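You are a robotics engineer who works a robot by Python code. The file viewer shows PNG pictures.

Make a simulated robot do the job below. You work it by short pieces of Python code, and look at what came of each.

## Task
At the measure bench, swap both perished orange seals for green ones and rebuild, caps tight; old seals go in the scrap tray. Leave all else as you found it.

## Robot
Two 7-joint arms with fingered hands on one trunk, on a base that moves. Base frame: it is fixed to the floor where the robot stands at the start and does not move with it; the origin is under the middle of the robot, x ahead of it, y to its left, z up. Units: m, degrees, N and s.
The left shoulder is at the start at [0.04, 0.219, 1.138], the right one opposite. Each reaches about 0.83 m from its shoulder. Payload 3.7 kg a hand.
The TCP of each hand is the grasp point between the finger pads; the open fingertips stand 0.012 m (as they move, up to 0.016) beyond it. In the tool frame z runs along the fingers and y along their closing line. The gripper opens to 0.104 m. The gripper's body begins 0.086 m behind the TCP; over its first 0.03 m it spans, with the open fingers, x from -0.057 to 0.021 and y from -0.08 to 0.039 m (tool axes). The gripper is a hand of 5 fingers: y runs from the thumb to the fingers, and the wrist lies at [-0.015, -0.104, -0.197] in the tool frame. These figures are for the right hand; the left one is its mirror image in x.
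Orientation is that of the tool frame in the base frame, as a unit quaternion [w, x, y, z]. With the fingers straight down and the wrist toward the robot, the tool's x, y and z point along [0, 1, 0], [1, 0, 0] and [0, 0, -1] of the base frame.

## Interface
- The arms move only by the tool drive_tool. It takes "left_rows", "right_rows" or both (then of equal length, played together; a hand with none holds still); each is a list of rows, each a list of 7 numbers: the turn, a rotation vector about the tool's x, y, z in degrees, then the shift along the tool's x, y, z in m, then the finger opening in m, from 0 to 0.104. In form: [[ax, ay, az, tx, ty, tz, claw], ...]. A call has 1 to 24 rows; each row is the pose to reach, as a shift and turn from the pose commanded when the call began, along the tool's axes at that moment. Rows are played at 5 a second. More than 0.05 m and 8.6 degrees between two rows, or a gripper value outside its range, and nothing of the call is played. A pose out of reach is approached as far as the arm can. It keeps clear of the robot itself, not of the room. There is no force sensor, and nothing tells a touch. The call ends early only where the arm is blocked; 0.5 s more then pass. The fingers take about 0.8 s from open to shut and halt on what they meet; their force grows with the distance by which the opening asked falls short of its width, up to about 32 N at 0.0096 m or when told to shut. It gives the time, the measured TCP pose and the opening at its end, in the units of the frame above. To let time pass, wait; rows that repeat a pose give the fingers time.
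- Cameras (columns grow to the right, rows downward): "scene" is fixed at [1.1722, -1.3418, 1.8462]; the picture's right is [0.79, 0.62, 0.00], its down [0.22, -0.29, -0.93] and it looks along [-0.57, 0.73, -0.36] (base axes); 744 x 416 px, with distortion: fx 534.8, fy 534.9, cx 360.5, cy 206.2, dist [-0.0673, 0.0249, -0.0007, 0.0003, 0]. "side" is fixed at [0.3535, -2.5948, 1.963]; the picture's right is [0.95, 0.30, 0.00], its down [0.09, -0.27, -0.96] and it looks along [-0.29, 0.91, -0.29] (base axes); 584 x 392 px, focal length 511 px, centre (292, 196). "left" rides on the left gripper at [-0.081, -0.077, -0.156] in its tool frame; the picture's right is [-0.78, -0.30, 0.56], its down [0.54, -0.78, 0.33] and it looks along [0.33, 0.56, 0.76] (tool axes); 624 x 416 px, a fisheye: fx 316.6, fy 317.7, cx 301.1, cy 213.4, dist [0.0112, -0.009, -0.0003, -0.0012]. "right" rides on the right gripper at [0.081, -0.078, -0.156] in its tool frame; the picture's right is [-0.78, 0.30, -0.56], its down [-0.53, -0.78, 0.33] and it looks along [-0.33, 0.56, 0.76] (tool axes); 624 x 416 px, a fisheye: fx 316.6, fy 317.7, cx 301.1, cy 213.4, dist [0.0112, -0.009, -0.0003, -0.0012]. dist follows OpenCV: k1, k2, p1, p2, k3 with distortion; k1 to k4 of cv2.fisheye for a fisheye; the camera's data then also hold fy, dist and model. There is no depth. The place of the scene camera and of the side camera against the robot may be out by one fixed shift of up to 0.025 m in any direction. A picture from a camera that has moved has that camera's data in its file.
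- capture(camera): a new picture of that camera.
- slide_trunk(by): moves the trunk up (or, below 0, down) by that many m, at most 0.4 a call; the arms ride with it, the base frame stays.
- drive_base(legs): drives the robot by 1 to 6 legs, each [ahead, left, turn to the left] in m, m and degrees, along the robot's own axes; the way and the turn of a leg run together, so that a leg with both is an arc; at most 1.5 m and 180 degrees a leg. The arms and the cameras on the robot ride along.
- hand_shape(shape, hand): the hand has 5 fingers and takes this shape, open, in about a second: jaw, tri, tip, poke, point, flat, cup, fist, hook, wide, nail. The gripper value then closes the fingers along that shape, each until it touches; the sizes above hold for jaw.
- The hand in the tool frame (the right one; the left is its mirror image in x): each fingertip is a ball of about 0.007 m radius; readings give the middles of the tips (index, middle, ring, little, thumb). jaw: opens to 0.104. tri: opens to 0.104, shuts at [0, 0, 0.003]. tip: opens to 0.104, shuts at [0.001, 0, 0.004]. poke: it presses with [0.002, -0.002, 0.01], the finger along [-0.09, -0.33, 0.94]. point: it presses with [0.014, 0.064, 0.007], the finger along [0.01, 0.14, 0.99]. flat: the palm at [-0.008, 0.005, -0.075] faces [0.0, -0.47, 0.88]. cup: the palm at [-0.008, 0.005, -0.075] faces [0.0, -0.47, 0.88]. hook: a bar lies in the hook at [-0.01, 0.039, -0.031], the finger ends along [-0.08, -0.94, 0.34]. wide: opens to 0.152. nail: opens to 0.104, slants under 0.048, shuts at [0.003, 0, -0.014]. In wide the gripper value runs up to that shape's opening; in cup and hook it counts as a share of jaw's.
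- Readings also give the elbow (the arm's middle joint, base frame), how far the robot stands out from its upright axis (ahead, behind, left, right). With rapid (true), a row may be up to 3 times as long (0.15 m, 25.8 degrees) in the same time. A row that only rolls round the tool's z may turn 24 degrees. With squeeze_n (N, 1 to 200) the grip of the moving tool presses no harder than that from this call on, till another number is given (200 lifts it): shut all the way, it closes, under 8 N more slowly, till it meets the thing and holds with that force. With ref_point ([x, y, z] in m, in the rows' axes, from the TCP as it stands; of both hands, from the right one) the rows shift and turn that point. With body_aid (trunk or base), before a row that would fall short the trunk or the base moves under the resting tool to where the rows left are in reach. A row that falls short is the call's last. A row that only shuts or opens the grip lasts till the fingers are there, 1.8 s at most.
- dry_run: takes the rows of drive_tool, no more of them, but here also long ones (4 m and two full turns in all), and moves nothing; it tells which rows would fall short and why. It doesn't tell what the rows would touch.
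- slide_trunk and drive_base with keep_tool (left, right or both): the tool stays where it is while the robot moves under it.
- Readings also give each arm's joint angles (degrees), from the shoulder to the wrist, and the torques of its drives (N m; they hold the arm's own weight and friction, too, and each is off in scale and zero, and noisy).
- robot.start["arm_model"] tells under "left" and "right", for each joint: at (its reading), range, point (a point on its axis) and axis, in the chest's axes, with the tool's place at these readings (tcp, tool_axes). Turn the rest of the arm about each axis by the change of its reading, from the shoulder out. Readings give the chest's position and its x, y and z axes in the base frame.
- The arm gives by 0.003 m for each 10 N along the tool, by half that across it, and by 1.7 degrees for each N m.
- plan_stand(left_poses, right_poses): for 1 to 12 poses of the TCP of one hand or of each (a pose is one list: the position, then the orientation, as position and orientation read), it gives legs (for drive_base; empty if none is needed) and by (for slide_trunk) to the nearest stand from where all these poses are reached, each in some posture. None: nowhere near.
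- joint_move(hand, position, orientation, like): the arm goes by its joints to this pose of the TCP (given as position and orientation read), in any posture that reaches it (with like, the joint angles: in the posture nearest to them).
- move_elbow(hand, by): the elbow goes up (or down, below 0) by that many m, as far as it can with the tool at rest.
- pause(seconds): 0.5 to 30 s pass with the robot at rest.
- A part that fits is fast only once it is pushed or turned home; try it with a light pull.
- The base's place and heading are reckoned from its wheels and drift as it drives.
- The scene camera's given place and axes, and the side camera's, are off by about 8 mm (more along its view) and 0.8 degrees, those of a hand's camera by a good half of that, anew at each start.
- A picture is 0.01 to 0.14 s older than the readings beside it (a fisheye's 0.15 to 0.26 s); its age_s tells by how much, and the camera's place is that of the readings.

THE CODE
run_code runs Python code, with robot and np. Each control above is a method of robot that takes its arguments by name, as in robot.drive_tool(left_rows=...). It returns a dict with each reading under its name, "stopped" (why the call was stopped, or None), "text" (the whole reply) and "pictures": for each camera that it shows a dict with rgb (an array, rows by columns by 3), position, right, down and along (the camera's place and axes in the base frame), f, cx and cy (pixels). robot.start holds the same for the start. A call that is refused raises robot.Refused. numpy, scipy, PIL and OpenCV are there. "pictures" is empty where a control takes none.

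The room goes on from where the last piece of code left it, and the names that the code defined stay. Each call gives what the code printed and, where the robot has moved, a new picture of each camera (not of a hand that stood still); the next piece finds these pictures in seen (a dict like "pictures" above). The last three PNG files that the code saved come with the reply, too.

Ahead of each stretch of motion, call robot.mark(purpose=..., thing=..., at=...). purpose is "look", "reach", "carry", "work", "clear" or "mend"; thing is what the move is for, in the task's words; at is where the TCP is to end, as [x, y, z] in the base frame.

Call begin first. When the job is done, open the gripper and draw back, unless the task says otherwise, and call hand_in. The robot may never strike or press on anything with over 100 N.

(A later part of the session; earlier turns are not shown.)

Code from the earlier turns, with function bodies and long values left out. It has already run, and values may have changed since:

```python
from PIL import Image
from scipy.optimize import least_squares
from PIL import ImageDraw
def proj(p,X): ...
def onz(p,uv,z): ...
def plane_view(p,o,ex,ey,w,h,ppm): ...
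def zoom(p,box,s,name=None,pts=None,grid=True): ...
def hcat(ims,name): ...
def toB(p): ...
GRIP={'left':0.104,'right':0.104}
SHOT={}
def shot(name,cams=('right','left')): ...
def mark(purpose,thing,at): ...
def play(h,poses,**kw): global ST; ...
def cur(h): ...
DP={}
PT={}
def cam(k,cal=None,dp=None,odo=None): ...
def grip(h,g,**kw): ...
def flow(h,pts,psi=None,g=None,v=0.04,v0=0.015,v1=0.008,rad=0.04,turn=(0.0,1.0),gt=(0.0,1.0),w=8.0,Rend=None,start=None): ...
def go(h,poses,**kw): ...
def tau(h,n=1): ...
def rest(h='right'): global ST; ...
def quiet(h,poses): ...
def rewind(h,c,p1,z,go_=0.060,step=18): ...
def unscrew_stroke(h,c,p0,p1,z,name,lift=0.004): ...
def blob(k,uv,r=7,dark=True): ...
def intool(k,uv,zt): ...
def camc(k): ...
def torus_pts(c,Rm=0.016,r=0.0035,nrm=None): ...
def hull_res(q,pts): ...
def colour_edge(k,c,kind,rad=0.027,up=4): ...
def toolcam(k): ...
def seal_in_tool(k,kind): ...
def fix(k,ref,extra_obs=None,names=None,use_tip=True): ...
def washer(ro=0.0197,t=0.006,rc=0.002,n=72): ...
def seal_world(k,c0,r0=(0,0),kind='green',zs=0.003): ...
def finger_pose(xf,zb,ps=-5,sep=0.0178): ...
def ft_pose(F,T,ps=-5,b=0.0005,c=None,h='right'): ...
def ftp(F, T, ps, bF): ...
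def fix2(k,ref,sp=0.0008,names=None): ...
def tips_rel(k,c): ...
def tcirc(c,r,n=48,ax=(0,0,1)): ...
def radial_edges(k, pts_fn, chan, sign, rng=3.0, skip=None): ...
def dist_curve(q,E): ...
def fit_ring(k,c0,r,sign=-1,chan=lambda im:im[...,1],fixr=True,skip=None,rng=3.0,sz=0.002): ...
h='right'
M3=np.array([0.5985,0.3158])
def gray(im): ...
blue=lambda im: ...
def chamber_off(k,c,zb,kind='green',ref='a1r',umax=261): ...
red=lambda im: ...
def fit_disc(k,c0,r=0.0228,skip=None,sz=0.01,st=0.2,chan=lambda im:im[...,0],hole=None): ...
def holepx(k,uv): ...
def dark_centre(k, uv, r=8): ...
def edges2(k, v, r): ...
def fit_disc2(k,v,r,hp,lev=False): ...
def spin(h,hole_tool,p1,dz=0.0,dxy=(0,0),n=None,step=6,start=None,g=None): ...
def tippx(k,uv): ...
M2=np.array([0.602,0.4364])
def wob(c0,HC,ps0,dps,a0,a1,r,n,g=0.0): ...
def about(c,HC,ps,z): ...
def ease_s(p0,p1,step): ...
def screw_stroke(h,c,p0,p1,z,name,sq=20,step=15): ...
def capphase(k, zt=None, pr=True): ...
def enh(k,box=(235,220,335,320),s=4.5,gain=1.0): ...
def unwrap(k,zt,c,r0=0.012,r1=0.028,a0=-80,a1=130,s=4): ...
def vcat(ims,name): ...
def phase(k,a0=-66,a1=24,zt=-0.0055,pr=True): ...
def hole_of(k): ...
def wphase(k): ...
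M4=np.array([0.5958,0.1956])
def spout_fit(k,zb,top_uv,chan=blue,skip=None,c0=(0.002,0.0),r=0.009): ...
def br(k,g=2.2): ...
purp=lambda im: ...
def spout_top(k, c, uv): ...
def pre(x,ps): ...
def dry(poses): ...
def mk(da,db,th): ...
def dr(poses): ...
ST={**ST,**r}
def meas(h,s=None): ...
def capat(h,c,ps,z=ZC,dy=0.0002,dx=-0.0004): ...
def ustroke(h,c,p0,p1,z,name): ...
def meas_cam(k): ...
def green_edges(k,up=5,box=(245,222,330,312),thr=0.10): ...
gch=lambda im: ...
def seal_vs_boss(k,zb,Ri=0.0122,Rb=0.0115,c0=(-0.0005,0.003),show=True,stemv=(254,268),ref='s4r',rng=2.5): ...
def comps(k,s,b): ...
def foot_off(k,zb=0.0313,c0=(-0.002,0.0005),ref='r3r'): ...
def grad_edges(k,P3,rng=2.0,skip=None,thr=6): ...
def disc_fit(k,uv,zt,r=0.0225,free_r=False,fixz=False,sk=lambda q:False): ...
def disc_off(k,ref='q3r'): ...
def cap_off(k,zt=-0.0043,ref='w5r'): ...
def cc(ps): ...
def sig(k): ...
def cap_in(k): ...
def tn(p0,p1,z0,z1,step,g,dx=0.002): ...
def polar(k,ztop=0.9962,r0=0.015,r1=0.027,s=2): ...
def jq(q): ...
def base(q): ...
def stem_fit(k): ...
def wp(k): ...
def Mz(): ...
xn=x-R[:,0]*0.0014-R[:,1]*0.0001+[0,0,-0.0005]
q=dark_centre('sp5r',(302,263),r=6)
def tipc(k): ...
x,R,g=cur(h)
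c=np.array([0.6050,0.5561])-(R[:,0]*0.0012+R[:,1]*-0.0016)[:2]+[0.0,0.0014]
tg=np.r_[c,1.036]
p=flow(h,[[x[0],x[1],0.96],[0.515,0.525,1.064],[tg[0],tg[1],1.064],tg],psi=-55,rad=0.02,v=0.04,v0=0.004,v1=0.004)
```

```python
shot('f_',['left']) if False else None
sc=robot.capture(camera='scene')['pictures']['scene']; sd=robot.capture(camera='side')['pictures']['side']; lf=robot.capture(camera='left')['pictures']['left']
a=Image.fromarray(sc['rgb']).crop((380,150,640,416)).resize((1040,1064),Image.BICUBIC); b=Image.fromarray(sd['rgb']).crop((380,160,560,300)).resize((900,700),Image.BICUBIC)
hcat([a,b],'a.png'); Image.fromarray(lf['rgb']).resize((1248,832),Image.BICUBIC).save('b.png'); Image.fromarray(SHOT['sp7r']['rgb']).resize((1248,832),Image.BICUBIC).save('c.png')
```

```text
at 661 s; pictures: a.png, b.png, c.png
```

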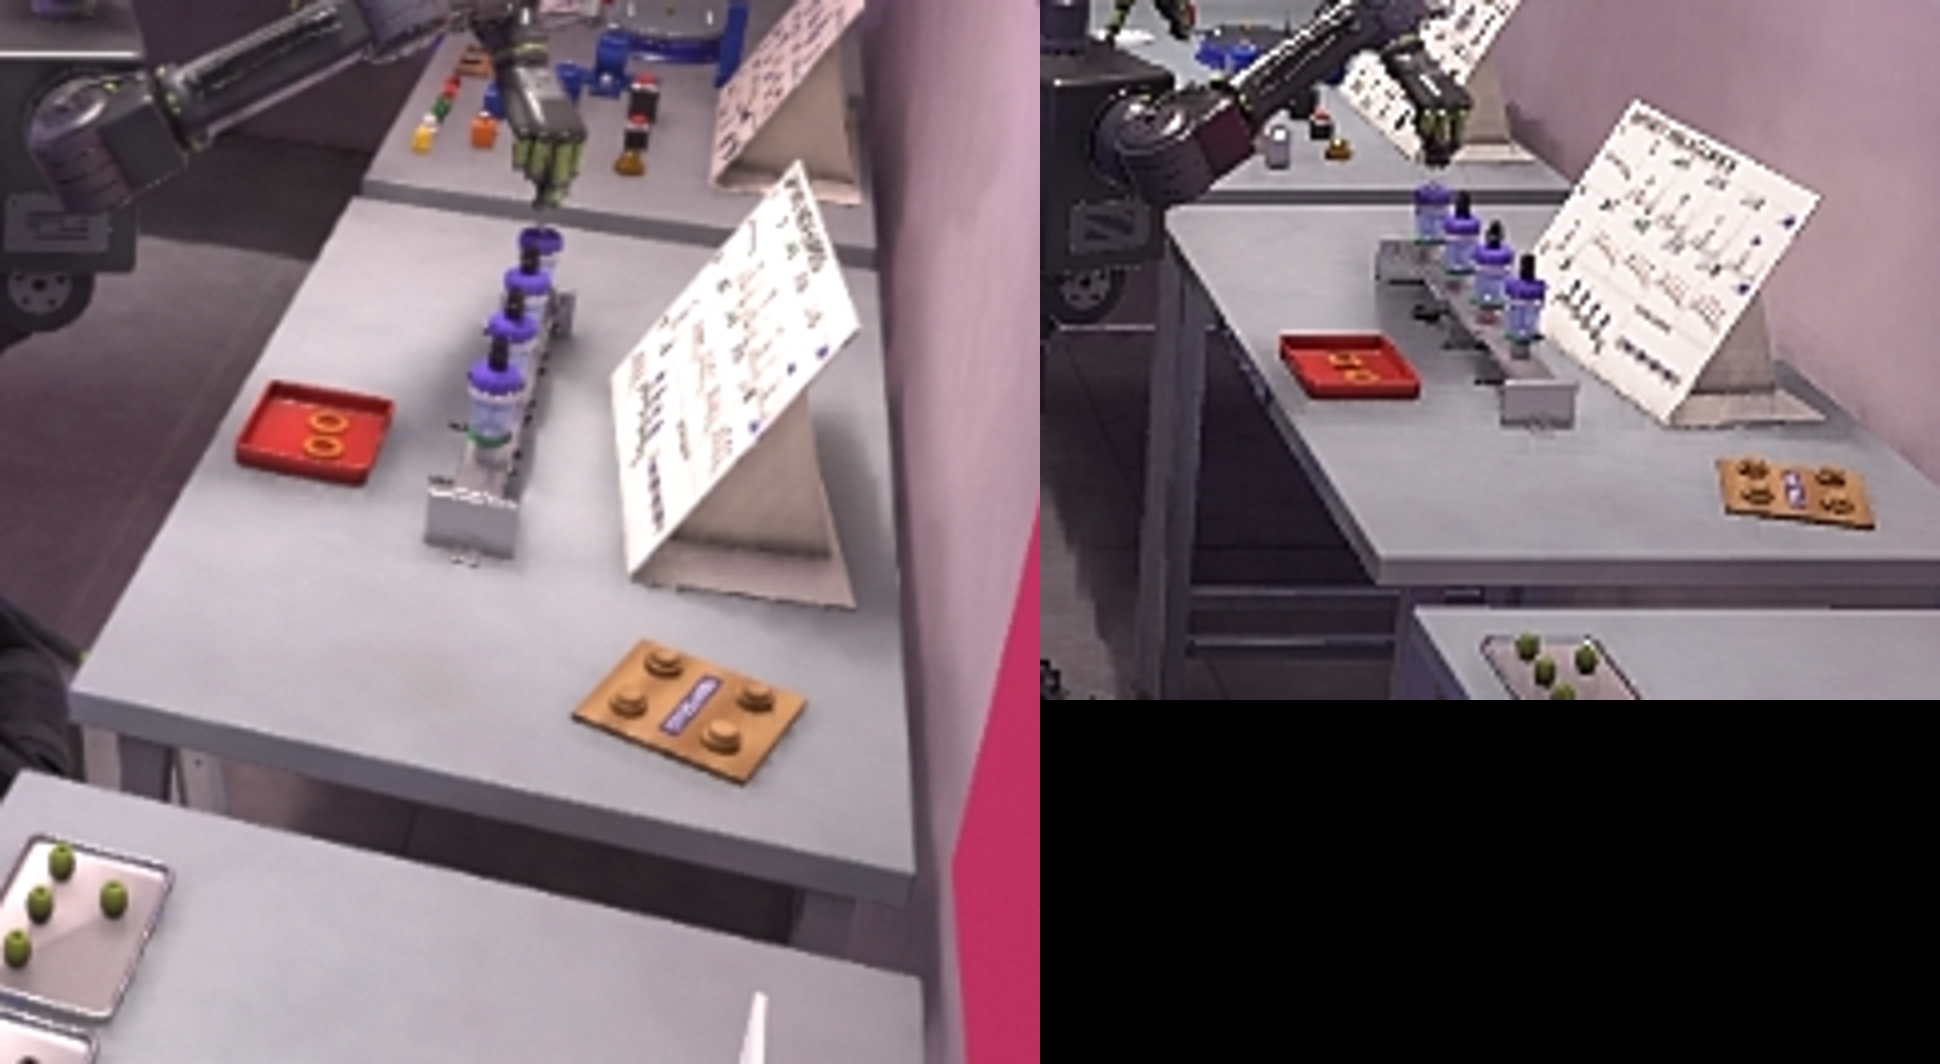

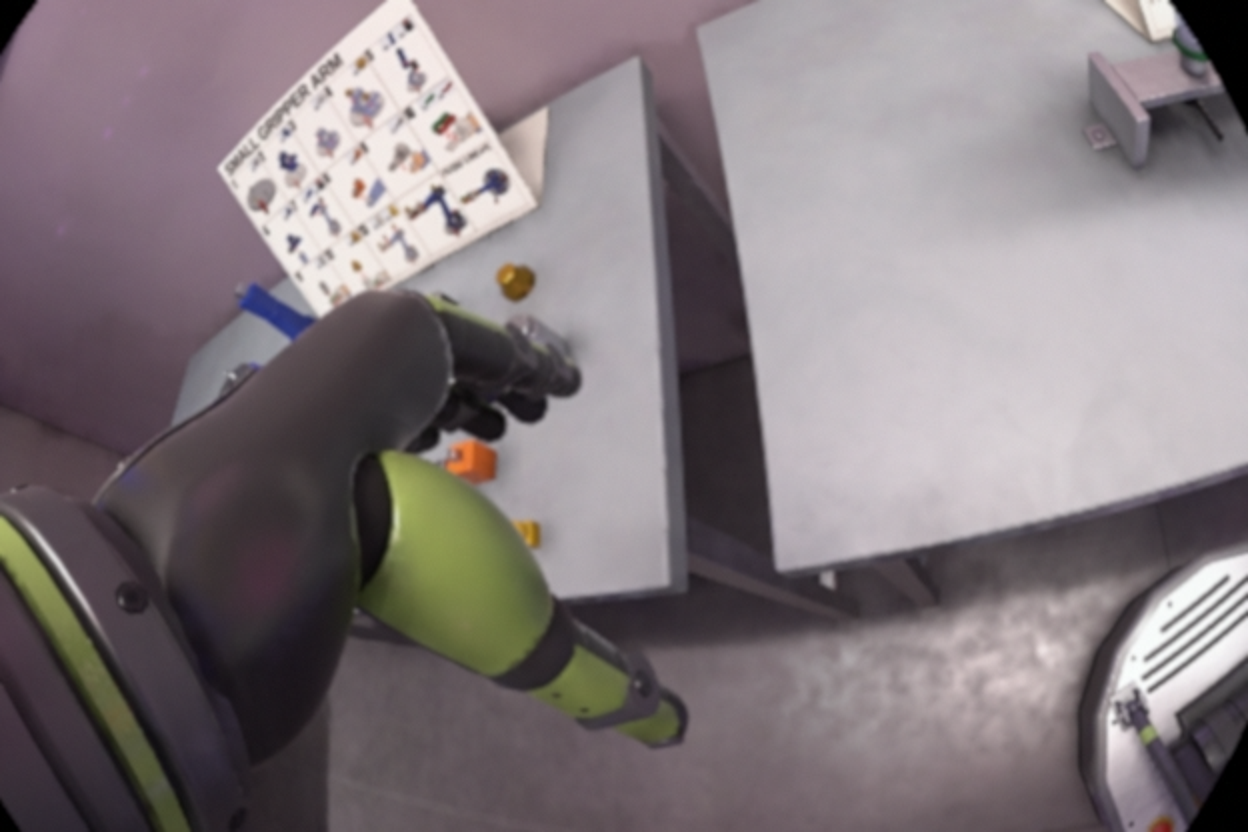

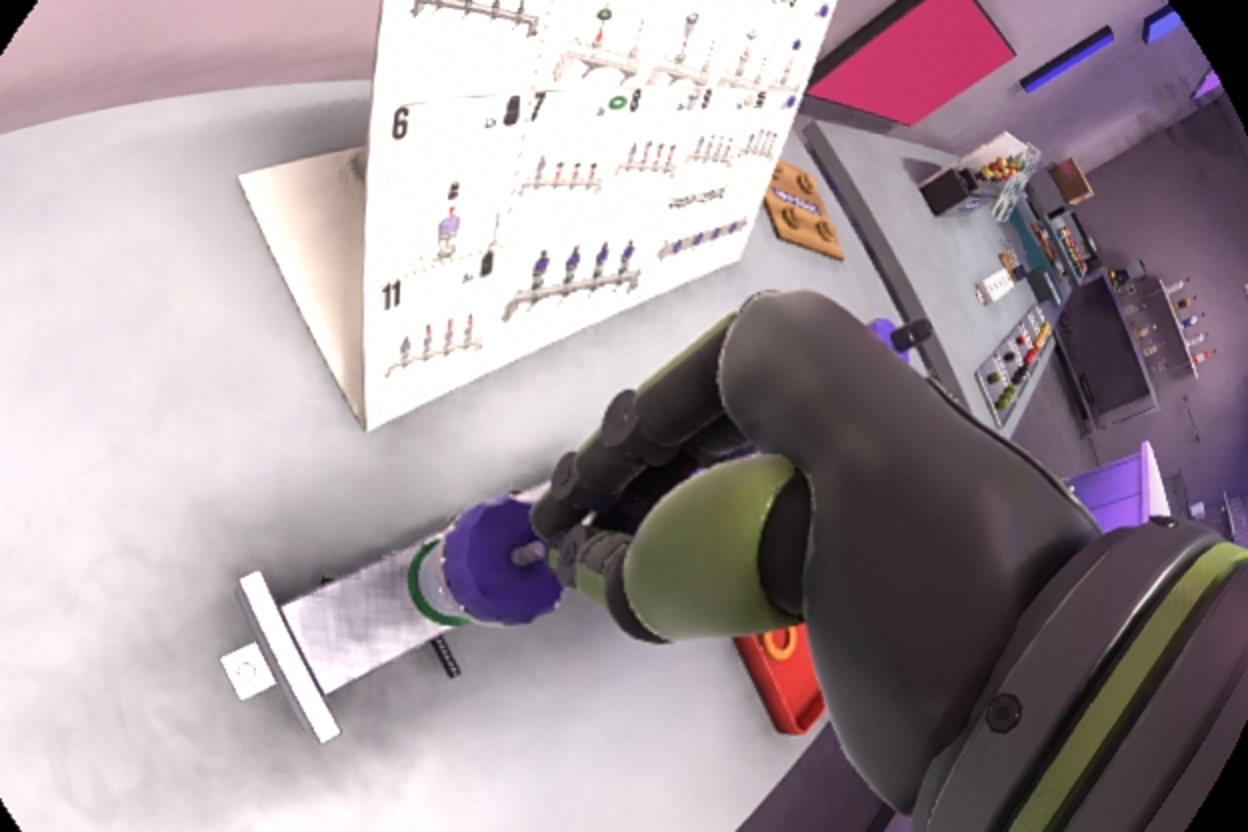

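```python
s0=robot.start['pictures']
def up(p,box,s): return Image.fromarray(p['rgb']).crop(box).resize(((box[2]-box[0])*s,(box[3]-box[1])*s),Image.BICUBIC)
hcat([up(s0['side'],(425,190,500,255),12),up(sd,(425,190,500,255),12)],'a.png')
hcat([up(s0['scene'],(460,195,545,300),10),up(sc,(460,195,545,300),10)],'b.png')
```

```text
at 661 s; pictures: a.png, b.png
```

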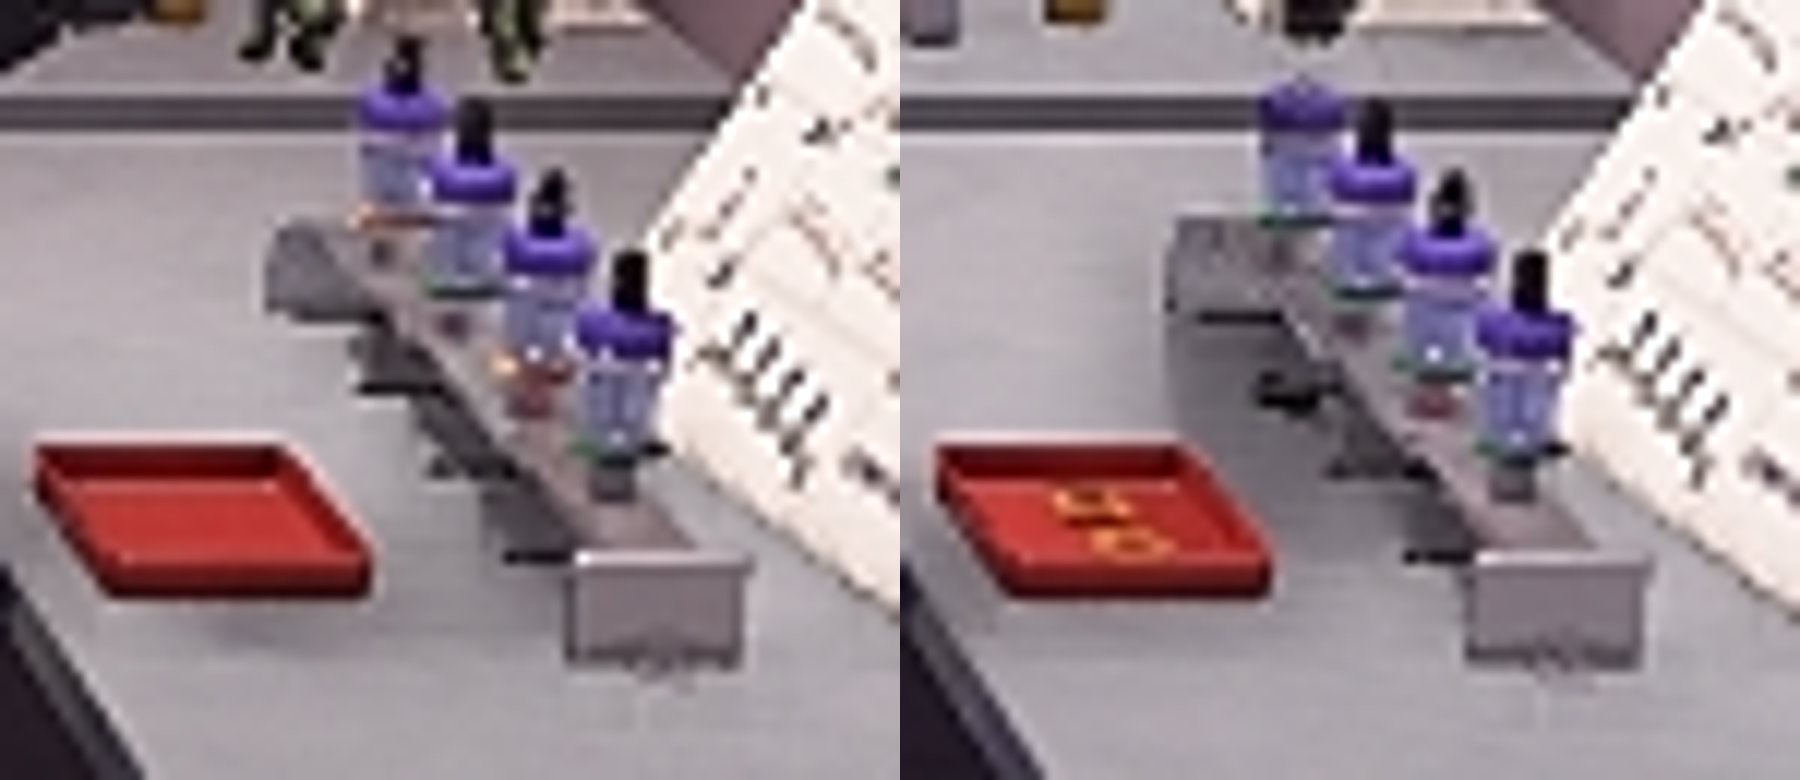

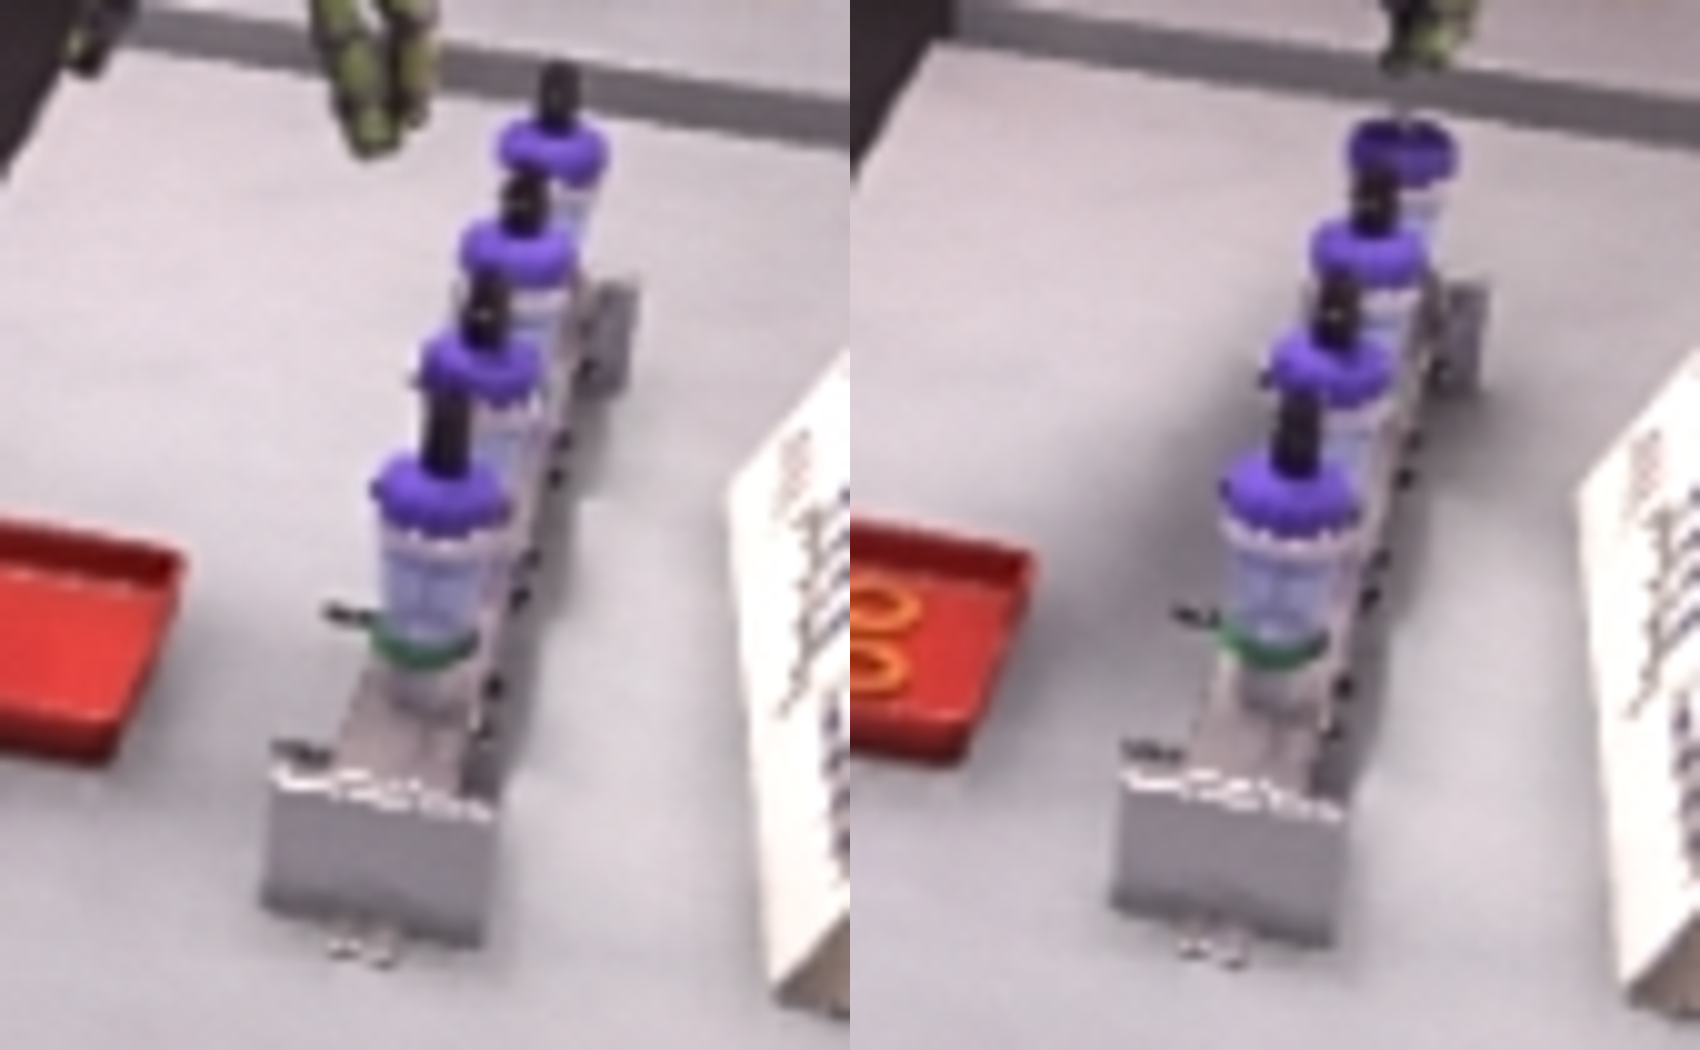

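```python
P=toB(sd); 
for nm,X in [('M2 top',[*M2[:2],1.028]),('M3 top',[*M3[:2],1.028]),('M4 top',[*M4[:2],1.028]),('lever2',[0.55,0.4375,0.875]),('lever1',[0.553,0.558,0.875])]: print(nm,proj(P,np.array(X)))
o=np.array([425+475/12-0.5,190+100/12-0.5])-proj(P,np.array([*M2[:2],1.028])); print(o)
uv=np.array([425+(1290-900)/12-0.5,190+400/12-0.5])-o
print(onz(P,uv,0.859))
print([k for k in PT][:80])
for k in ['sp1r']:
    for nm,uv in [('lever1 tip',(70,187)),('lever2 tip',(264,137))]: print(nm,onz(cam(k),np.array(uv,float),0.875))
```

```text
M2 top [461.407  201.5981]
M3 top [467.329  207.5904]
M4 top [473.8337 214.0333]
lever2 [450.7568 224.8737]
lever1 [445.6249 218.5738]
[ 2.6764 -3.7648]
[0.5776 0.4498 0.859 ]
['brd1', 'brd2', 'c5', 'cBL', 'cBR', 'f1', 'f2', 'f3', 'f4', 'fa1', 'fa2', 'fa3', 'fa4', 'g1', 'g2', 'green7', 'i10', 'lever1', 'lever2', 'lever3', 'lever4', 'p1', 'p2', 'plateF', 'screw', 'sp11', 'sp6', 'tip1', 'tip2', 'tip3', 'tip4', 'footI', 'stem3', 'topI', 'topO']
lever1 tip [0.5557 0.5576 0.875 ]
lever2 tip [0.552  0.4384 0.875 ]
at 661 s; pictures: none, as the robot has not moved
```

```python
x,R,g=cur(h); tg=np.array([0.485,0.48,0.905])
mark('mend','dropped spout of measure 1',tg)
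p=flow(h,[[x[0]-0.004,x[1],1.052],[0.51,0.535,1.04],[tg[0],tg[1]+0.01,0.96],tg],psi=-55,g=0.042,rad=0.03,v=0.04,v1=0.008,gt=(0.1,0.6))
print(len(p),quiet(h,p))
go(h,p); rest(); shot('d_1',[h]); DP['d_1r']=np.zeros(6)
zoom(br('d_1r',1.2),(130,60,370,240),6,'a.png')
```

```text
10 True
right t 663.2 stopped None meas [0.4818 0.4788 0.9065] psi -55.0 d(mm) [-3.2 -1.2  1.5] dR [-0.16  0.32  0.02] gap 0.0414
  q [114.5, 8.9, -120.9, 111.0, -83.2, 93.6, -13.6] tau [11.24, 1.96, 2.68, -0.9, -0.35, 0.7, 0.08] chest z 1.133
right t 663.7 stopped None meas [0.4817 0.4789 0.9068] psi -55.0 d(mm) [-3.3 -1.1  1.8] dR [-0.16  0.32  0.02] gap 0.0414
  q [114.6, 8.9, -120.9, 111.0, -83.2, 93.6, -13.6] tau [11.47, 1.38, 2.87, -1.17, -0.34, 0.75, 0.0] chest z 1.133
at 664 s; pictures: scene, right, side, a.png
```

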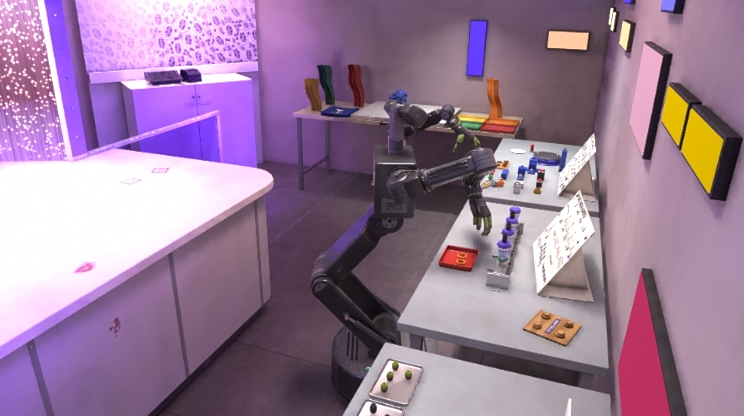

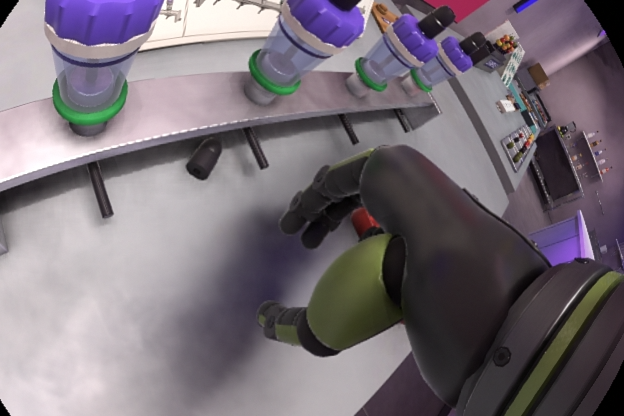

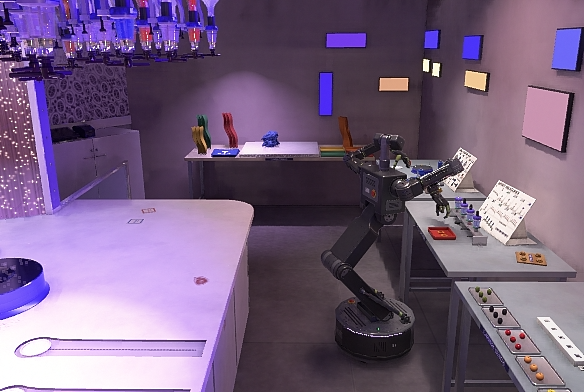

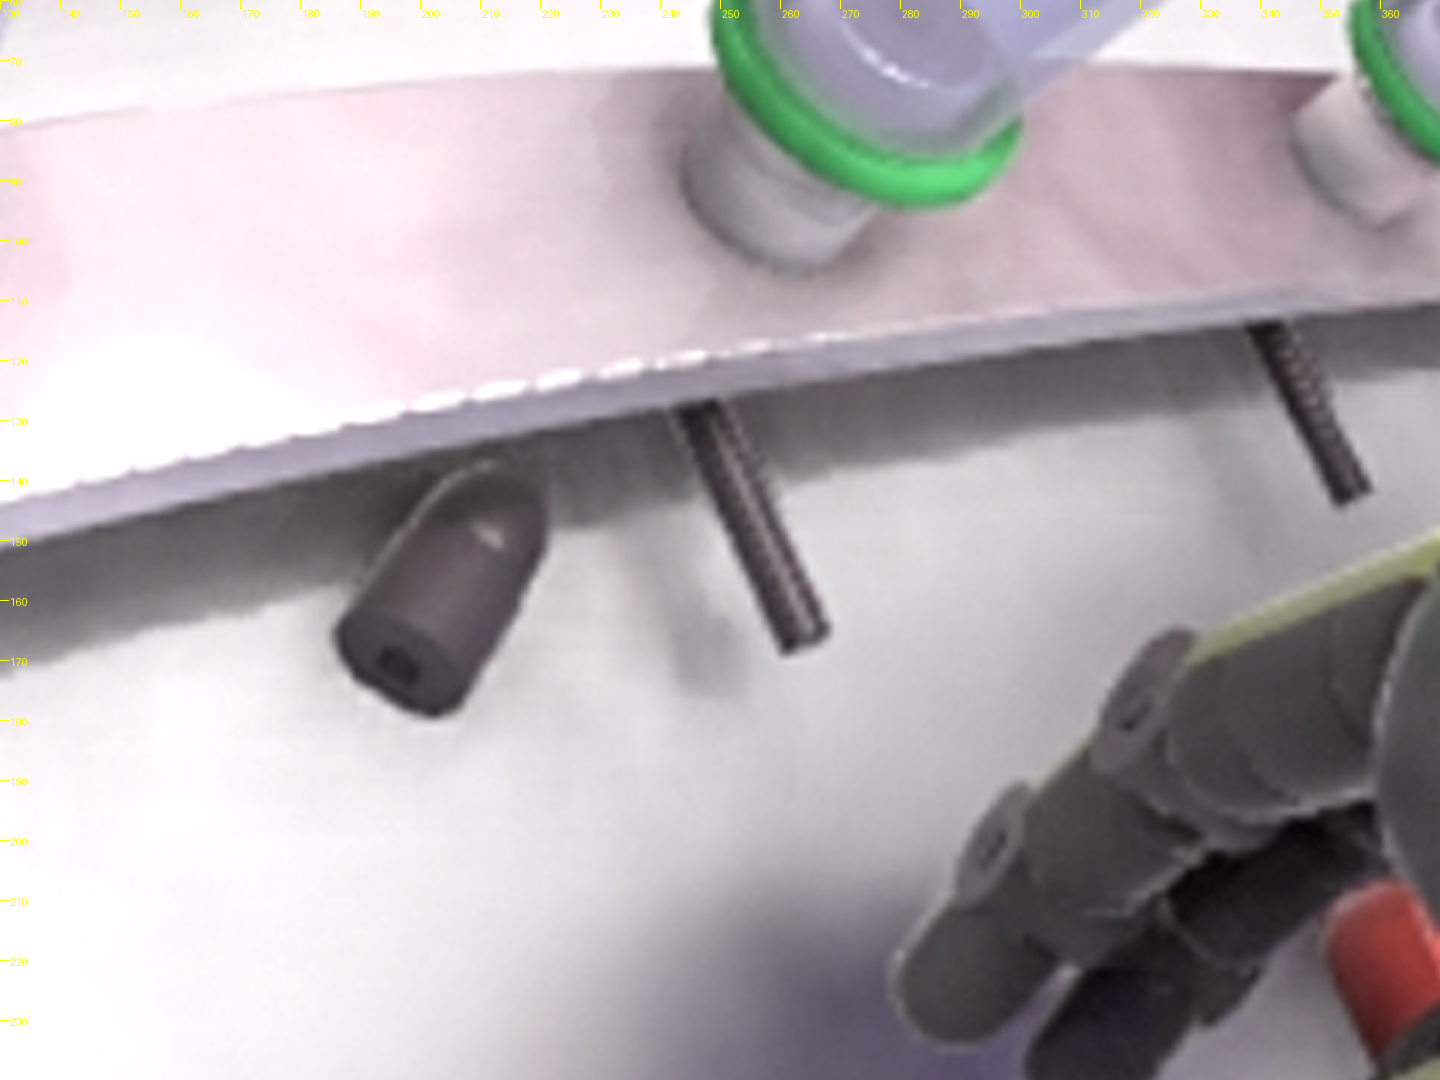

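```python
p=cam('d_1r')
foot=onz(p,np.array([196.3,170.7]),0.859); print('foot',foot)
for uv in [(213,143),(212,140),(214,145)]: print(onz(p,np.array(uv,float),0.859))
for nm in ['lever1','lever2','lever3','plateF','screw','tip1','tip2','footI','topI','topO']: print(nm,PT[nm])
# rail front edge by two views
for k,uvs in [('d_1r',[(140,142.3),(200,127.5),(260,117.5)]),('d_1r',[(140,149.5),(200,135),(260,124.5)])]:
    for z in (0.895,0.90,0.905,0.91): print(k,z,[onz(cam(k),np.array(u,float),z)[:2].round(4).tolist() for u in uvs])
im=Image.fromarray(plane_view(p,np.array([0.63,0.58,0.859]),[0,-1,0],[-1,0,0],0.2,0.14,8000)); d=ImageDraw.Draw(im)
for b in np.arange(0.39,0.58,0.01): x=(0.58-b)*8000; d.line([(x,0),(x,12)],fill='red'); d.text((x+2,12),'%.2f'%b,fill='red')
for a in np.arange(0.50,0.63,0.01): y=(0.63-a)*8000; d.line([(0,y),(12,y)],fill='red'); d.text((14,y-5),'%.2f'%a,fill='red')
im.save('a.png'); zoom(br('sp1r',1.2),(0,40,380,220),4.5,'b.png')
```

```text
foot [0.5716 0.482  0.859 ]
[0.5897 0.4586 0.859 ]
[0.5925 0.4583 0.859 ]
[0.5879 0.4586 0.859 ]
lever1 [0.5573 0.5577 0.8742]
lever2 [0.5541 0.4379 0.8743]
lever3 [0.5508 0.3179 0.8743]
plateF [0.5715 0.6321 0.8944]
screw [0.6065 0.6506 0.8545]
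tip1 [0.6053 0.5568 1.0281]
tip2 [0.602  0.4364 1.0278]
footI [0.5668 0.6284 0.8516]
topI [0.5667 0.6284 0.9044]
topO [0.5661 0.6387 0.9046]
d_1r 0.895 [[0.5866, 0.5268], [0.5868, 0.4849], [0.5852, 0.4348]]
d_1r 0.9 [[0.584, 0.5286], [0.5842, 0.4879], [0.5826, 0.4393]]
d_1r 0.905 [[0.5814, 0.5303], [0.5815, 0.4909], [0.5801, 0.4438]]
d_1r 0.91 [[0.5788, 0.532], [0.5789, 0.4939], [0.5775, 0.4483]]
d_1r 0.895 [[0.582, 0.5284], [0.5814, 0.4873], [0.5795, 0.438]]
d_1r 0.9 [[0.5795, 0.5301], [0.579, 0.4902], [0.5771, 0.4424]]
d_1r 0.905 [[0.5771, 0.5318], [0.5765, 0.4931], [0.5747, 0.4468]]
d_1r 0.91 [[0.5746, 0.5334], [0.5741, 0.496], [0.5723, 0.4512]]
at 664 s; pictures: a.png, b.png
```

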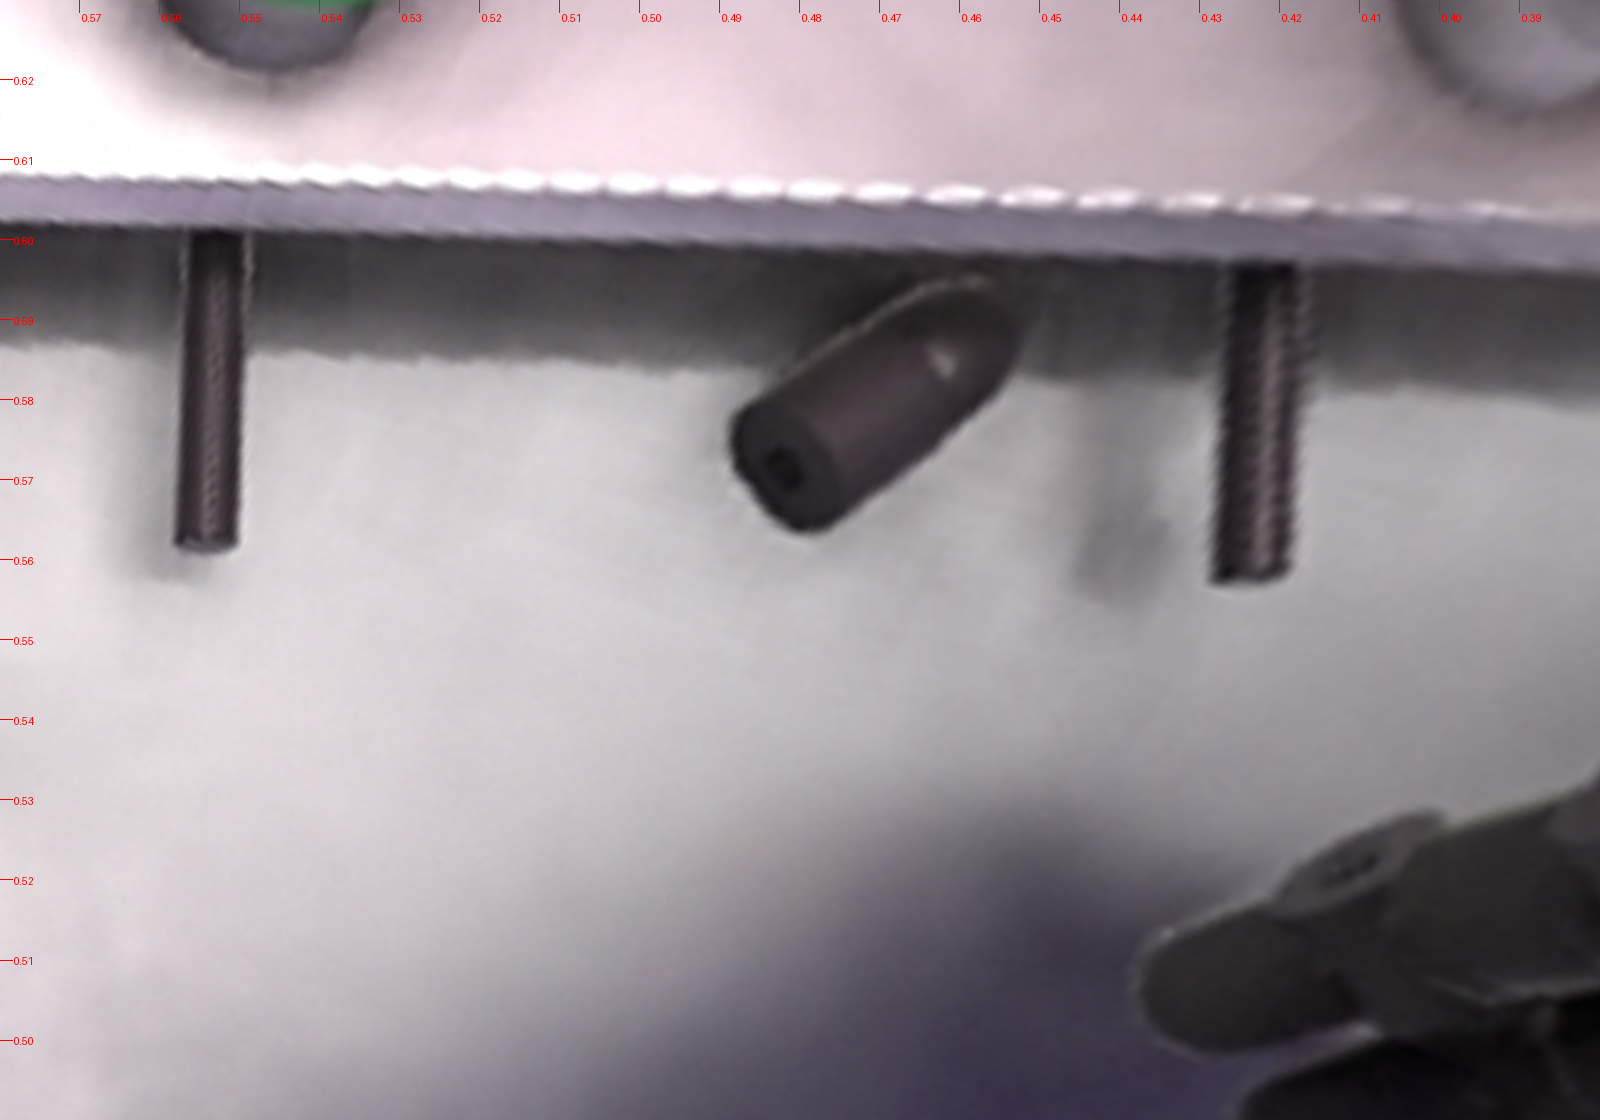

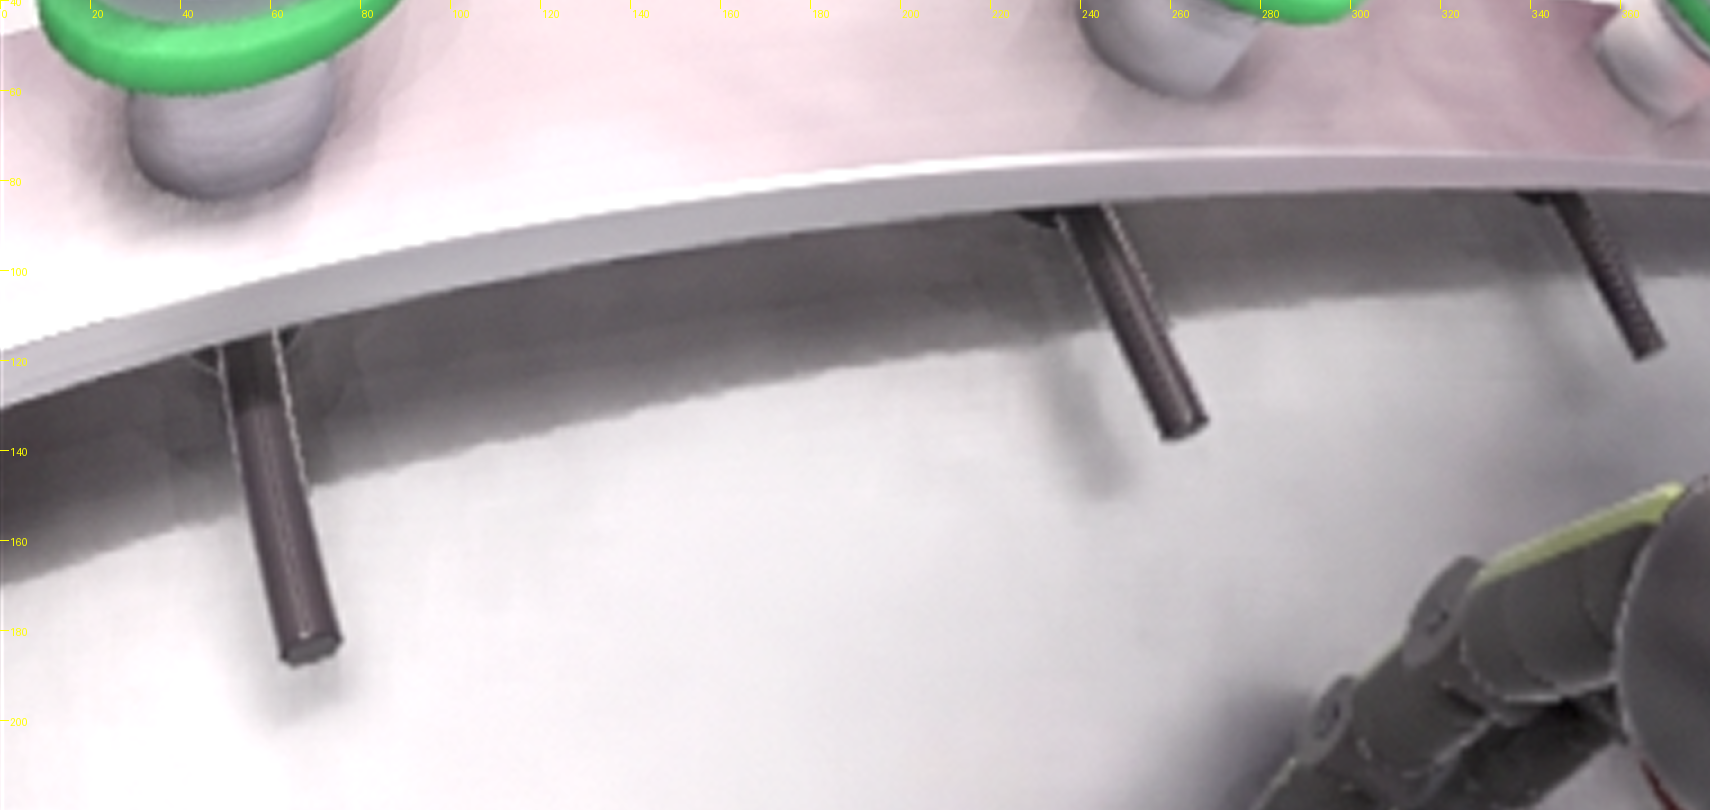

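```python
print(ST['right_fingertips'])
r=robot.hand_shape(shape='tip',hand='right'); ST={**ST,**r}; GRIP[h]=0.104; print(r['stopped'],ST['right_fingertips'],ST['right_finger_gap'])
shot('d_2',[h]); grip(h,0.032); print(ST['right_fingertips']); shot('d_3',[h]); DP['d_3r']=np.zeros(6)
hcat([zoom(br(k,1.5),(220,110,440,380),4) for k in ['d_2r','d_3r']],'a.png')
sc=robot.capture(camera='scene')['pictures']['scene']; sd=robot.capture(camera='side')['pictures']['side']
hcat([up(sc,(455,160,525,250),10),up(sd,(415,160,485,230),12)],'b.png')
```

```text
[[0.0085, 0.0278, 0.0041], [-0.0085, 0.0281, 0.0039], [-0.0247, -0.0073, -0.0551], [-0.0354, -0.0076, -0.0623], [0.0003, -0.0288, 0.0035]]
None [[0.0013, 0.0562, 0.0028], [-0.0096, -0.0024, -0.0429], [-0.0247, -0.0073, -0.0551], [-0.0354, -0.0076, -0.0623], [-0.0001, -0.0591, 0.0015]] 0.1007
right t 666.4 stopped None meas [0.4817 0.479  0.9069] psi -55.0 d(mm) [-3.3 -1.   1.9] dR [-0.03  0.23  0.02] gap 0.0333
  q [114.6, 8.9, -120.9, 111.0, -83.2, 93.6, -13.6] tau [11.2, 1.76, 2.87, -1.08, -0.32, 0.76, 0.04] chest z 1.133
  tips [[0.0003, 0.0237, 0.0043], [-0.0091, -0.0039, -0.0473], [0.0, -0.0225, 0.0022]]
[[0.0003, 0.0237, 0.0043], [-0.0091, -0.0039, -0.0473], [-0.0252, -0.0074, -0.056], [-0.0354, -0.0076, -0.0623], [0.0, -0.0225, 0.0022]]
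at 666 s; pictures: scene, right, side, a.png, b.png
```

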